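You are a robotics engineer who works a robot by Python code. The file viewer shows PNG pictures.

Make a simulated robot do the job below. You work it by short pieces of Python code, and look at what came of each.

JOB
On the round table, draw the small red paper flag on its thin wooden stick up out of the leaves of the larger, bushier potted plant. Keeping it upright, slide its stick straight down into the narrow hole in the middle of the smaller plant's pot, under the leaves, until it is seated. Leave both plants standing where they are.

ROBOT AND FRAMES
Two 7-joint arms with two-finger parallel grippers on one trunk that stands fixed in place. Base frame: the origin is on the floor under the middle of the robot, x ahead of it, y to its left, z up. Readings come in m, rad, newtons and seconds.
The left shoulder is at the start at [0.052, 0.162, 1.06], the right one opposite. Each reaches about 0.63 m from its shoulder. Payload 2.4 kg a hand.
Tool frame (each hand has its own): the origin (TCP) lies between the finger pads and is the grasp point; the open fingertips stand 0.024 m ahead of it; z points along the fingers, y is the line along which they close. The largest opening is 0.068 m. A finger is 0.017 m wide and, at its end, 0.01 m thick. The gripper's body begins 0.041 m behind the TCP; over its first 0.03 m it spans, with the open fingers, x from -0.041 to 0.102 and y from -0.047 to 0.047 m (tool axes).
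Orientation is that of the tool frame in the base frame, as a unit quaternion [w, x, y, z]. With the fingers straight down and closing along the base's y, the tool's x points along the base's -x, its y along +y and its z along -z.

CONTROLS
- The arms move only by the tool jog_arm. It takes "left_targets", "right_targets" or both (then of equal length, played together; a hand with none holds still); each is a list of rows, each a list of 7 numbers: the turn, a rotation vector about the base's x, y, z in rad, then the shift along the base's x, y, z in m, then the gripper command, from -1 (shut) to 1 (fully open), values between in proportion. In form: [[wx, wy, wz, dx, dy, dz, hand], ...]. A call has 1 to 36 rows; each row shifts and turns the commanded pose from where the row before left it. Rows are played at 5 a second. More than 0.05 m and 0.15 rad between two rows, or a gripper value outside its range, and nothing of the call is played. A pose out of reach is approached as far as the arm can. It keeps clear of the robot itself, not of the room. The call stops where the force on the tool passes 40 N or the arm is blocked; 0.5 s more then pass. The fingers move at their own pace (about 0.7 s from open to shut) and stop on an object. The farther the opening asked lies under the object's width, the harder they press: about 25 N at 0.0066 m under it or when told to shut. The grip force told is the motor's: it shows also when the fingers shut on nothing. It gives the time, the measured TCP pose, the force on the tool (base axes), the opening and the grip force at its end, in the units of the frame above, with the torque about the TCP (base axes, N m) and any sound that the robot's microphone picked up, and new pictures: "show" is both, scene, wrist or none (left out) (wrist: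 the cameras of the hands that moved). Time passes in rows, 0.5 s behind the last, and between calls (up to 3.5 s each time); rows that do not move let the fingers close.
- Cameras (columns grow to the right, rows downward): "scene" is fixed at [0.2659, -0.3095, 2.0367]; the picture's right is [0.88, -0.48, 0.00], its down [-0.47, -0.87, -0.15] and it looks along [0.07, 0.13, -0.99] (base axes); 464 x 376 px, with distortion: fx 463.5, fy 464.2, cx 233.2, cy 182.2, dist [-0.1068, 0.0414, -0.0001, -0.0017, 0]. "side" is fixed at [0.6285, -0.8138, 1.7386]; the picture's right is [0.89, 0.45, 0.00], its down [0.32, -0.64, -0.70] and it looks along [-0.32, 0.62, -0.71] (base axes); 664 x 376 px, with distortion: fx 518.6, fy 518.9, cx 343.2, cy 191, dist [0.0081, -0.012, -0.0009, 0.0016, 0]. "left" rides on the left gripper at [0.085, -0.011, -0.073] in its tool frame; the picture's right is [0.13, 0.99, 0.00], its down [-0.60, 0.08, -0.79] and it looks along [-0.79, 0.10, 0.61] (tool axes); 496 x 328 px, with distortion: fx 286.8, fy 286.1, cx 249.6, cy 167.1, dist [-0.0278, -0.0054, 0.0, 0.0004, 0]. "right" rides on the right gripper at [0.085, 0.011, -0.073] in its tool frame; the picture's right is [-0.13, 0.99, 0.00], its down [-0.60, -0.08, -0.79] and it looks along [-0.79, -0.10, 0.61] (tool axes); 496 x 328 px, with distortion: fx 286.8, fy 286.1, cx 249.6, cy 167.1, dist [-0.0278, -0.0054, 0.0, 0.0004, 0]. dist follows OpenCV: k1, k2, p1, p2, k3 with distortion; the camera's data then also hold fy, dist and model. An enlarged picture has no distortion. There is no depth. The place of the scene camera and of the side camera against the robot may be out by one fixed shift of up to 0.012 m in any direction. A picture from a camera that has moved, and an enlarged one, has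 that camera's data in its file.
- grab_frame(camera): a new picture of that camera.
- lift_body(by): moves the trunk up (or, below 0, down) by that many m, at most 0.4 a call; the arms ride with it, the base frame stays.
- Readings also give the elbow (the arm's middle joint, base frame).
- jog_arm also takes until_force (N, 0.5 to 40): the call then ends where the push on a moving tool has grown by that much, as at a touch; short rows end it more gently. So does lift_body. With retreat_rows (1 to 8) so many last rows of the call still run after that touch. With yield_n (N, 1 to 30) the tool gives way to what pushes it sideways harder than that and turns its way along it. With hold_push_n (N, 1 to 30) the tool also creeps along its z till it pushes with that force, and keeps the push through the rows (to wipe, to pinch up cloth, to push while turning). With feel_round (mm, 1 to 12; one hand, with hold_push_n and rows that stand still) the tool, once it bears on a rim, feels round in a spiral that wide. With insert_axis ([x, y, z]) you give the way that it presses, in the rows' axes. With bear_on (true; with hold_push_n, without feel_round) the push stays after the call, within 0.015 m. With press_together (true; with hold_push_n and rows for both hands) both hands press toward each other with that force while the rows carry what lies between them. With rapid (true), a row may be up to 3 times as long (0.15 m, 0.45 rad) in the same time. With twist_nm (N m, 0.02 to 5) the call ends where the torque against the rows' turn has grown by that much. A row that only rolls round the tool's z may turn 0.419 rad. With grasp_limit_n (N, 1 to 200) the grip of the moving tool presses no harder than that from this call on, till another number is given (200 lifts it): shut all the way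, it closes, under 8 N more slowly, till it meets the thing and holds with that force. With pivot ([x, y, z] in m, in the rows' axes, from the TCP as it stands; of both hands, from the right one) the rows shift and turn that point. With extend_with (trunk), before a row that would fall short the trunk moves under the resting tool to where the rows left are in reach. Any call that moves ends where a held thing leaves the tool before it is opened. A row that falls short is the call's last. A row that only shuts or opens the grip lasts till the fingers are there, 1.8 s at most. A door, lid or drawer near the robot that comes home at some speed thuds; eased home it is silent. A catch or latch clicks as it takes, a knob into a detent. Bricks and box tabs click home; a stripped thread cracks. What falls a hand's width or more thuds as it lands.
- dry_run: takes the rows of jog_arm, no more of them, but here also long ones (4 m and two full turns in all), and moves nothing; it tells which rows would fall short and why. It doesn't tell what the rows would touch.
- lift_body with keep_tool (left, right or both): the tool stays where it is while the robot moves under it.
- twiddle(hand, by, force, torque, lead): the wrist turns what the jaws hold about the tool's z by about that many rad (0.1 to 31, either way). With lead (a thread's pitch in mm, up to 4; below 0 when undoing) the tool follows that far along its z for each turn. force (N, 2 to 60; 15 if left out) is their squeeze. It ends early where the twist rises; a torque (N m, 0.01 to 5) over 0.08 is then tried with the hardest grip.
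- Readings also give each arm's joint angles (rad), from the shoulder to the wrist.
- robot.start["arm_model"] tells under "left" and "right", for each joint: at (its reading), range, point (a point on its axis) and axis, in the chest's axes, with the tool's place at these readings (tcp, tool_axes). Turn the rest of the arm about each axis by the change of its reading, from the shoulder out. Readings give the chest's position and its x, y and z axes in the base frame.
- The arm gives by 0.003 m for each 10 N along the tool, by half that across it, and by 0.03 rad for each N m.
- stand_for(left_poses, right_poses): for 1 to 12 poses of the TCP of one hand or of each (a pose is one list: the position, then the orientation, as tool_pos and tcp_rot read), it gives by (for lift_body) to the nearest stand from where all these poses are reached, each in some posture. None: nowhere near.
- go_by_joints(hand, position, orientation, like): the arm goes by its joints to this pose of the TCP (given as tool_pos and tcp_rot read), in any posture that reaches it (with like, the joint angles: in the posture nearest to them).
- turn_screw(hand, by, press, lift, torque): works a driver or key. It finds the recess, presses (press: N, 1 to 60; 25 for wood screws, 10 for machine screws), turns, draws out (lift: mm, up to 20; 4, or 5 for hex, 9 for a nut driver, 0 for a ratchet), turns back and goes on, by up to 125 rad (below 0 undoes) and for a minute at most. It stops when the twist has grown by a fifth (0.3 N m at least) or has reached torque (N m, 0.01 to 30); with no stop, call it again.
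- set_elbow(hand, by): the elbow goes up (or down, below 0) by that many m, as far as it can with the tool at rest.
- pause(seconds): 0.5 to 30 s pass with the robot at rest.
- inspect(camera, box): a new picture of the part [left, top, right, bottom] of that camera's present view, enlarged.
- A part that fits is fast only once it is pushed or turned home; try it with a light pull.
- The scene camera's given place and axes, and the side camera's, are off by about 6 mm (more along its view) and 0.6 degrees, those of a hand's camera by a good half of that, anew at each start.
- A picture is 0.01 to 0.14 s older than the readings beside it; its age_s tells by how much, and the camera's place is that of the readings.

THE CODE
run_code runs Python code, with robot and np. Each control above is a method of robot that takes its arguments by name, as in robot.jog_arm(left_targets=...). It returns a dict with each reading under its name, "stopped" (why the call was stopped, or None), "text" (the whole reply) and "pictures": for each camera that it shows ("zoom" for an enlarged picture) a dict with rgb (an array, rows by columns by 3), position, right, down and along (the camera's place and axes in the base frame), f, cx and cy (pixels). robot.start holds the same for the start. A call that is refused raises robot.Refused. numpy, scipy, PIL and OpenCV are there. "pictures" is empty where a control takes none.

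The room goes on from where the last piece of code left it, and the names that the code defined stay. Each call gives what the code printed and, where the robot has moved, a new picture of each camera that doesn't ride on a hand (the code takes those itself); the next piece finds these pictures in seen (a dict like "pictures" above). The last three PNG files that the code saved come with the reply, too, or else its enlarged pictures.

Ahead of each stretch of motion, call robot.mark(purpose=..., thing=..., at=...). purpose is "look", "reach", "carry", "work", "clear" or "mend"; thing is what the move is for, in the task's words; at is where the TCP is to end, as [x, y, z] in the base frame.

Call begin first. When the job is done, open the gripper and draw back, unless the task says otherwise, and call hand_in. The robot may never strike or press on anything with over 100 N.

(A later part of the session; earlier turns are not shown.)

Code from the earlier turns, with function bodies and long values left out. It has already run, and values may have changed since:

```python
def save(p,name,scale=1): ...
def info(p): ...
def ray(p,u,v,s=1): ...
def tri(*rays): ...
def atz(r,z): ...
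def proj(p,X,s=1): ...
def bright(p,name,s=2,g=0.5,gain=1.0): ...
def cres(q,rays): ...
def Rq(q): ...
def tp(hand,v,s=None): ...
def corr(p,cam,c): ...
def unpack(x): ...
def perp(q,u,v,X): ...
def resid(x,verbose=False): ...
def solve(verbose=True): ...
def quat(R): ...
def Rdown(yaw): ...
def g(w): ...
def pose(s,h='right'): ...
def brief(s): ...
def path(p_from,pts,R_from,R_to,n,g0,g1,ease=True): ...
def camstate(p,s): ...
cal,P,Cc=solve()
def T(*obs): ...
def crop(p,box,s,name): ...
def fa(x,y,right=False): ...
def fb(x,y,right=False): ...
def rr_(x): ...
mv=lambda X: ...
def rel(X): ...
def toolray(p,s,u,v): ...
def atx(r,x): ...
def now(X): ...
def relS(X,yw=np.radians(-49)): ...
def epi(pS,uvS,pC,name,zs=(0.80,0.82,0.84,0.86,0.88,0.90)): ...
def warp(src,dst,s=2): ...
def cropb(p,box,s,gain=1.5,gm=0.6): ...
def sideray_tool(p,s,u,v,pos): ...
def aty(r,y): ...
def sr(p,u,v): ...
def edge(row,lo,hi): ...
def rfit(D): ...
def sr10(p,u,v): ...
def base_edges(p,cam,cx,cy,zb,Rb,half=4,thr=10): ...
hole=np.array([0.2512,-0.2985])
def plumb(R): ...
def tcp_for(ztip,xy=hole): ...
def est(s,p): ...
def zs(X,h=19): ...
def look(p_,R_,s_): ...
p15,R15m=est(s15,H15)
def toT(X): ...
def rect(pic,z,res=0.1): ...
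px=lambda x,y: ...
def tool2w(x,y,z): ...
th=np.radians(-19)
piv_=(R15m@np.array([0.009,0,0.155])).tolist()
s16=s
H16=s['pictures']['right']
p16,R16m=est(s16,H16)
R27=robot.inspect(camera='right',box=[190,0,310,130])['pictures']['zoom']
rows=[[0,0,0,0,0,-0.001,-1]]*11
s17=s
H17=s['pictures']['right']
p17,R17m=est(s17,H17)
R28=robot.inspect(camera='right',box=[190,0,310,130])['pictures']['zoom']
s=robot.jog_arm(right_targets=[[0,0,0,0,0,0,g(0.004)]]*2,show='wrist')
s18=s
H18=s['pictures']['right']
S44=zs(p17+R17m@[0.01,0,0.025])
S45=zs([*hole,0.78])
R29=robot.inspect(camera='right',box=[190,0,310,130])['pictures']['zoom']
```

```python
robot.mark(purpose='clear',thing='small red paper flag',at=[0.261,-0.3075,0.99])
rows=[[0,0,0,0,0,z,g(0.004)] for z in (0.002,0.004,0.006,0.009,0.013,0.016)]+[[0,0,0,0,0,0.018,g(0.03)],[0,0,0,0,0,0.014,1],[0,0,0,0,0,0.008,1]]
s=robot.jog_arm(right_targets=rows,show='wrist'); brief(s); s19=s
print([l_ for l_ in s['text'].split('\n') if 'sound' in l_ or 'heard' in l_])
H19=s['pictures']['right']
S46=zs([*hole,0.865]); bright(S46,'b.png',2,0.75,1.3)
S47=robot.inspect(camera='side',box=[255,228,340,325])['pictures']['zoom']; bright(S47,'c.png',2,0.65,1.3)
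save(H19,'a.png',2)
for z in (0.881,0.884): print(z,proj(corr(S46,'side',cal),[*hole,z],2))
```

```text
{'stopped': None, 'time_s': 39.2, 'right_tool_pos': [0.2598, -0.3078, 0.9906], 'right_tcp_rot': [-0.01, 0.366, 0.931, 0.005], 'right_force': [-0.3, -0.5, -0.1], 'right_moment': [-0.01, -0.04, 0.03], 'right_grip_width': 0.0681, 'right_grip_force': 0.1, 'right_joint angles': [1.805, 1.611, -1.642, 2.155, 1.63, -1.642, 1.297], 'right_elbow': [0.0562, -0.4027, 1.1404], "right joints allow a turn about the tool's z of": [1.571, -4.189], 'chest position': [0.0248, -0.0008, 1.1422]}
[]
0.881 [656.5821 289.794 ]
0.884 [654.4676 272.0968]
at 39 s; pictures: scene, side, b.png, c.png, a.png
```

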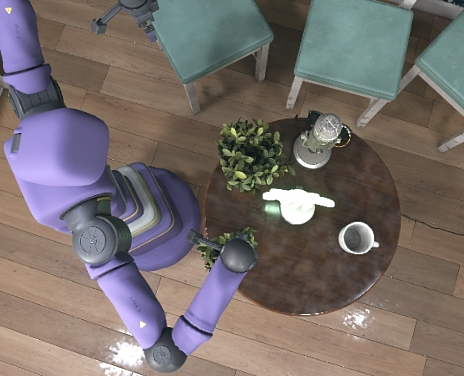

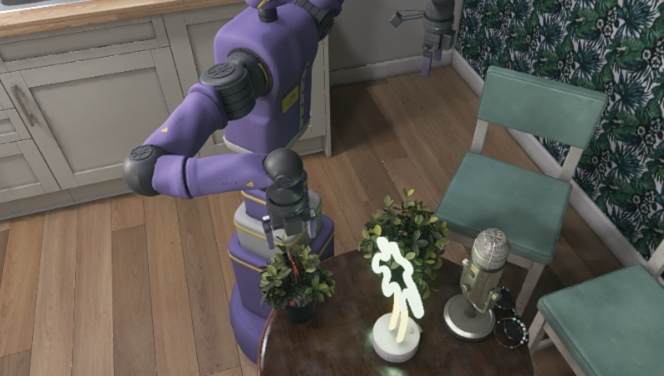

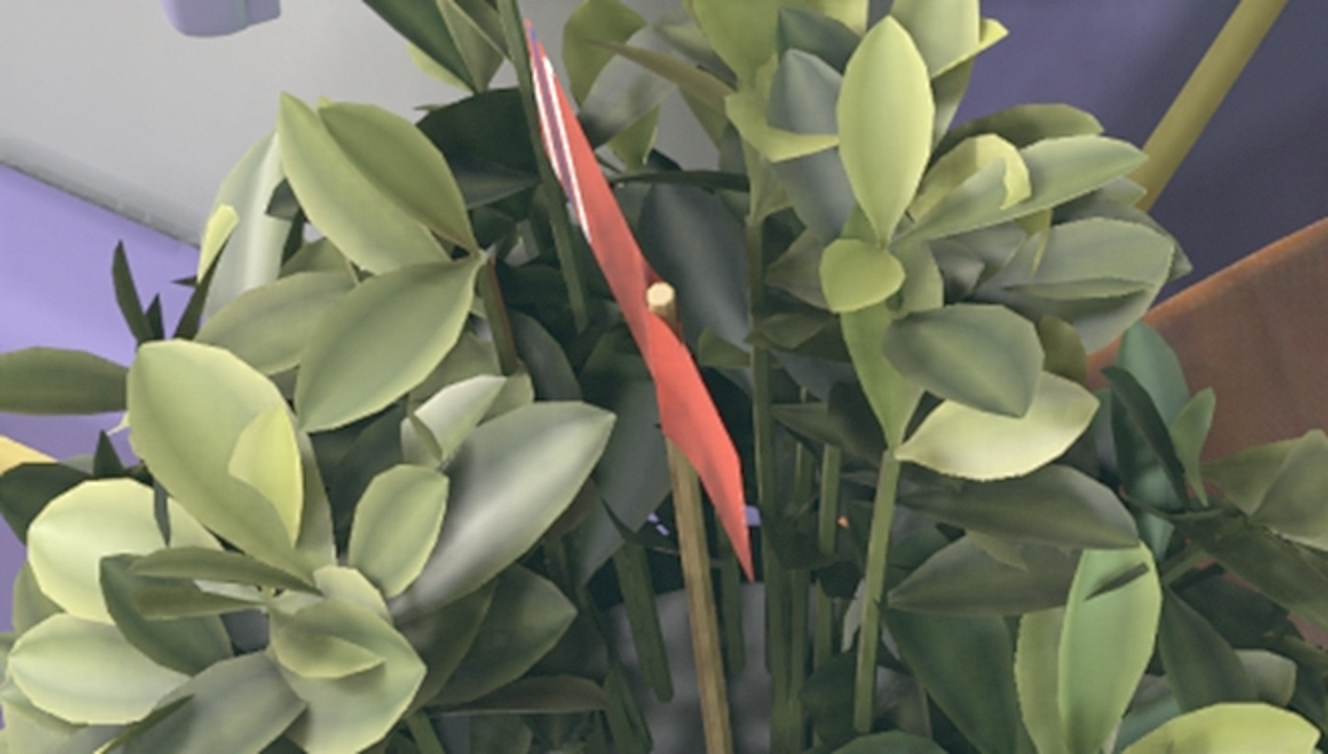

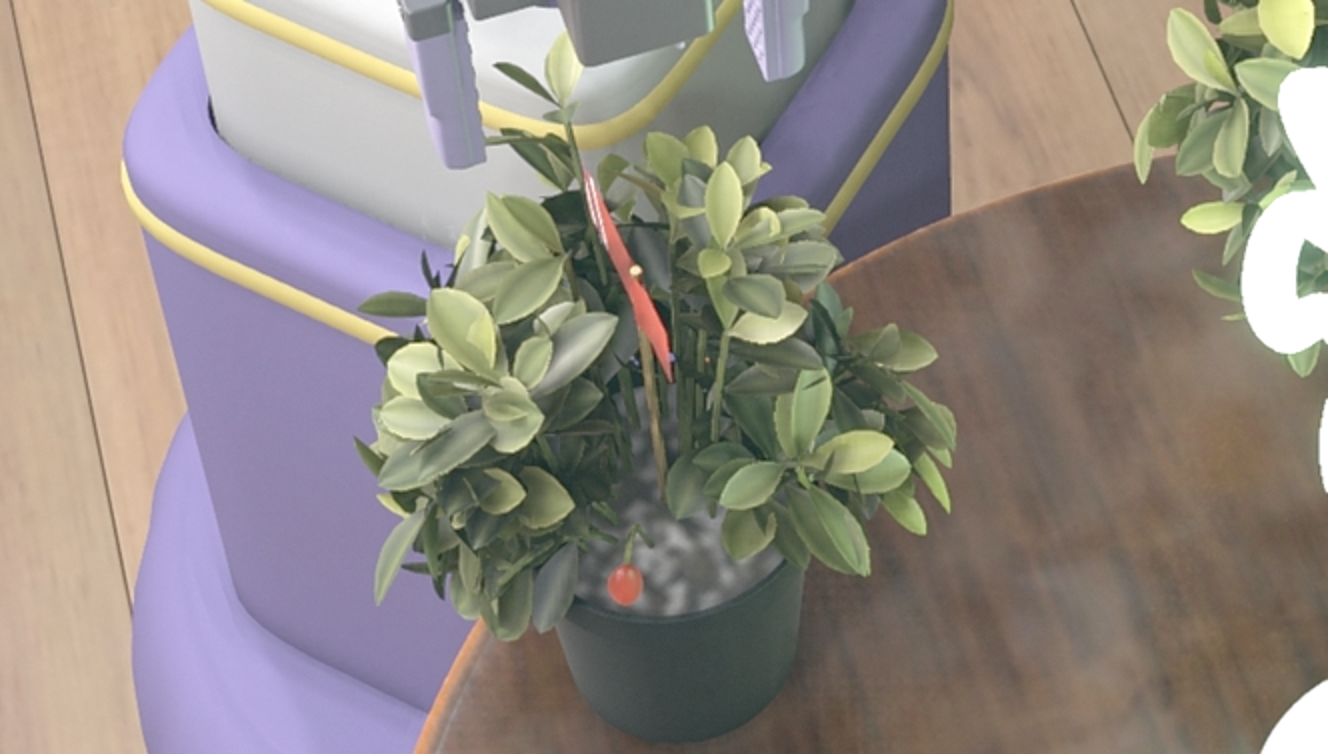

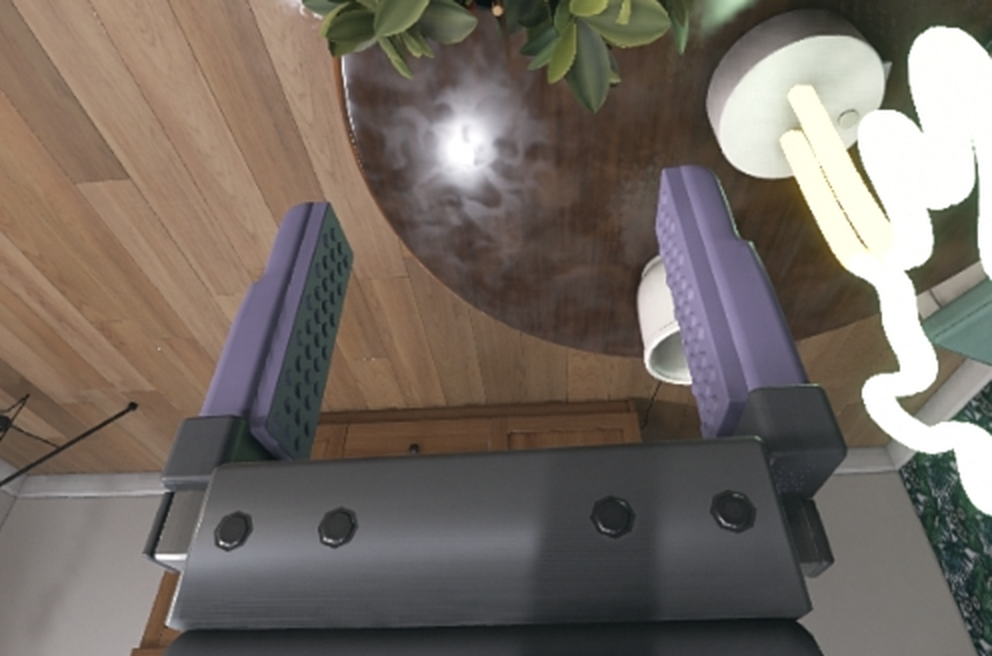

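```python
R30=robot.inspect(camera='right',box=[210,0,290,50])['pictures']['zoom']
S48=robot.inspect(camera='side',box=[280,244,306,270])['pictures']['zoom']
C49=robot.inspect(camera='scene',box=[198,228,238,265])['pictures']['zoom']
bright(R30,'a.png',2,0.65,1.4); bright(S48,'b.png',2,0.6,1.5); bright(C49,'c.png',2,0.65,1.3)
X,e=T(('right',H19,497,8),('side',S46,660,295)); print('stick top',X,e,'tip z',X[2]-0.1547,'depth under soil',0.776-(X[2]-0.1547))
print('berry now',atz(ray(corr(S47,'side',cal),625,584,2),P['berry'][2]),'was',P['berry'])
print(proj(corr(R30,'right',cal),X,2))
```

```text
stick top [ 0.2531 -0.3002  0.8833] [0.0002926800383082517, 0.0002926800383083005] tip z 0.728642840922721 depth under soil 0.047357159077279
berry now [ 0.2634 -0.3361  0.7931] was [ 0.2604 -0.336   0.7931]
[469.0426  57.4533]
at 39 s; pictures: a.png, b.png, c.png
```

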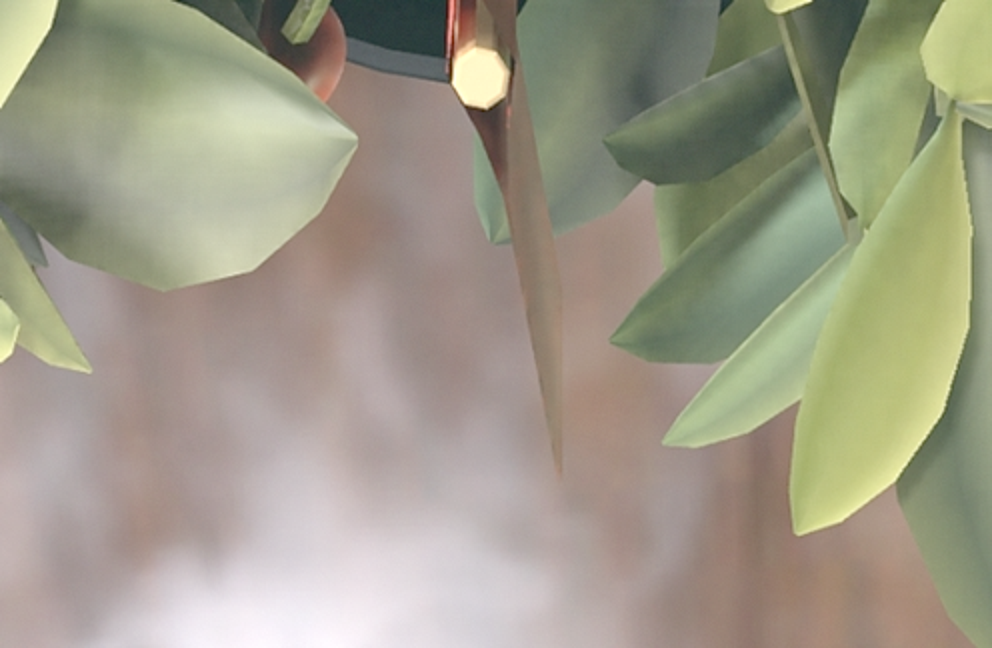

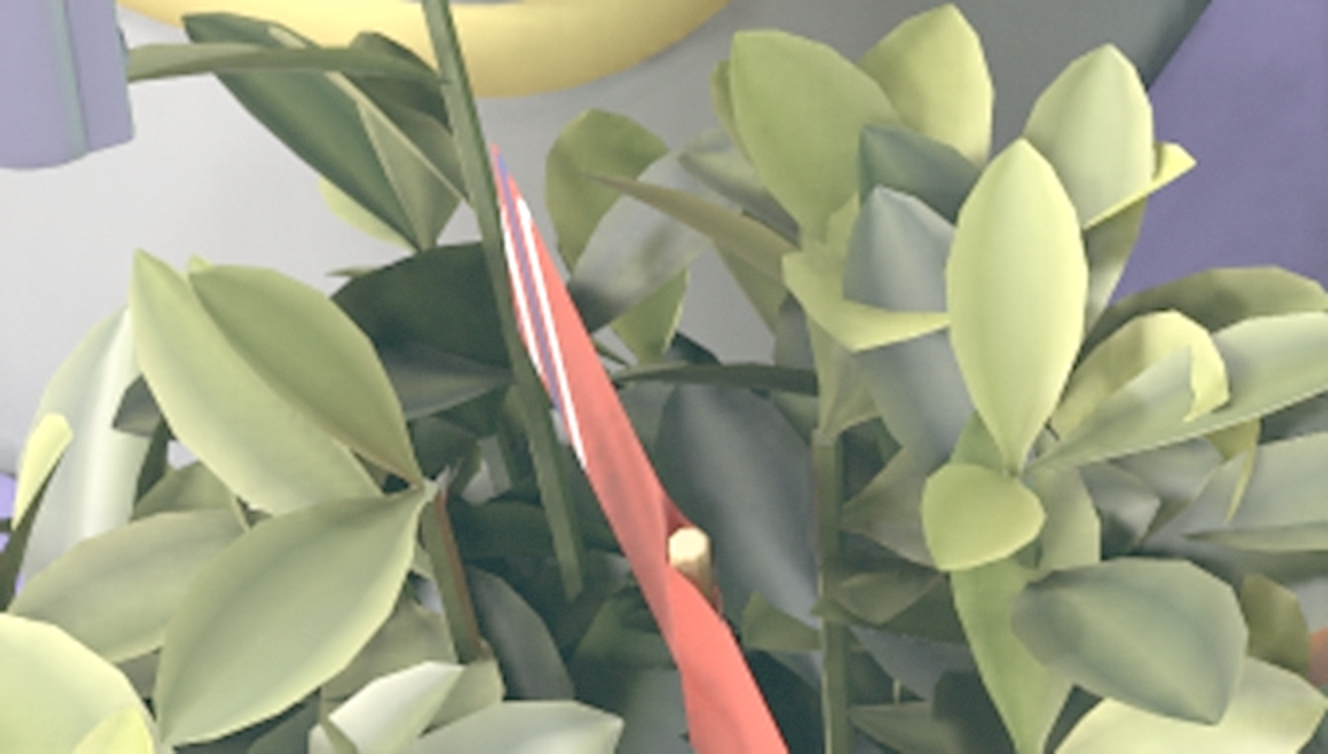

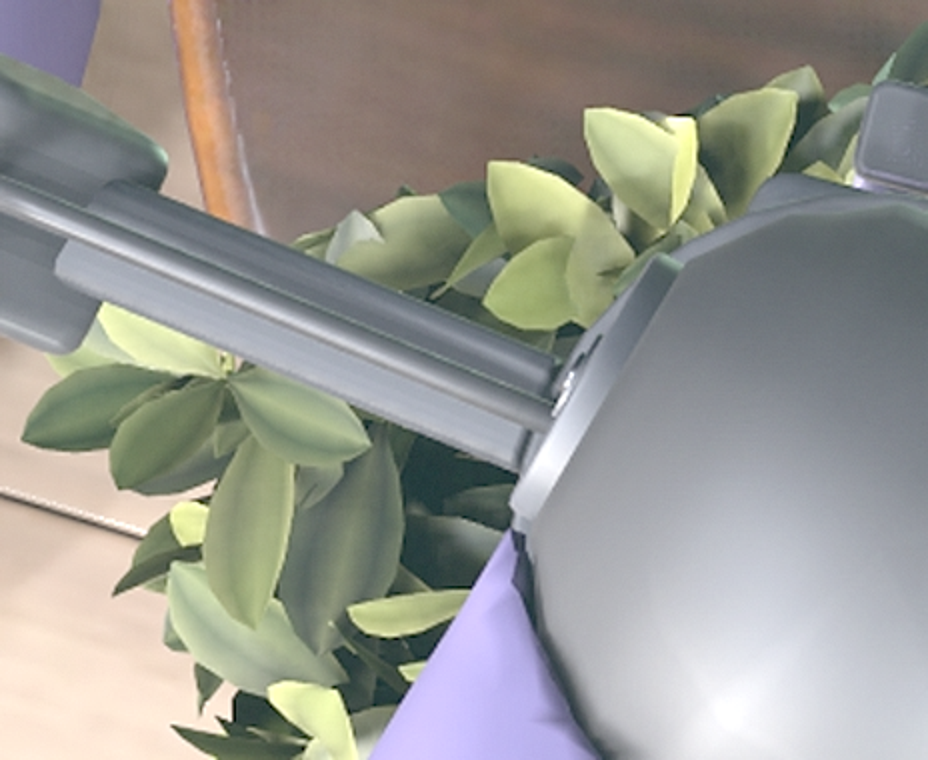

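Request:
hand_in()

```text
Handed in.
```

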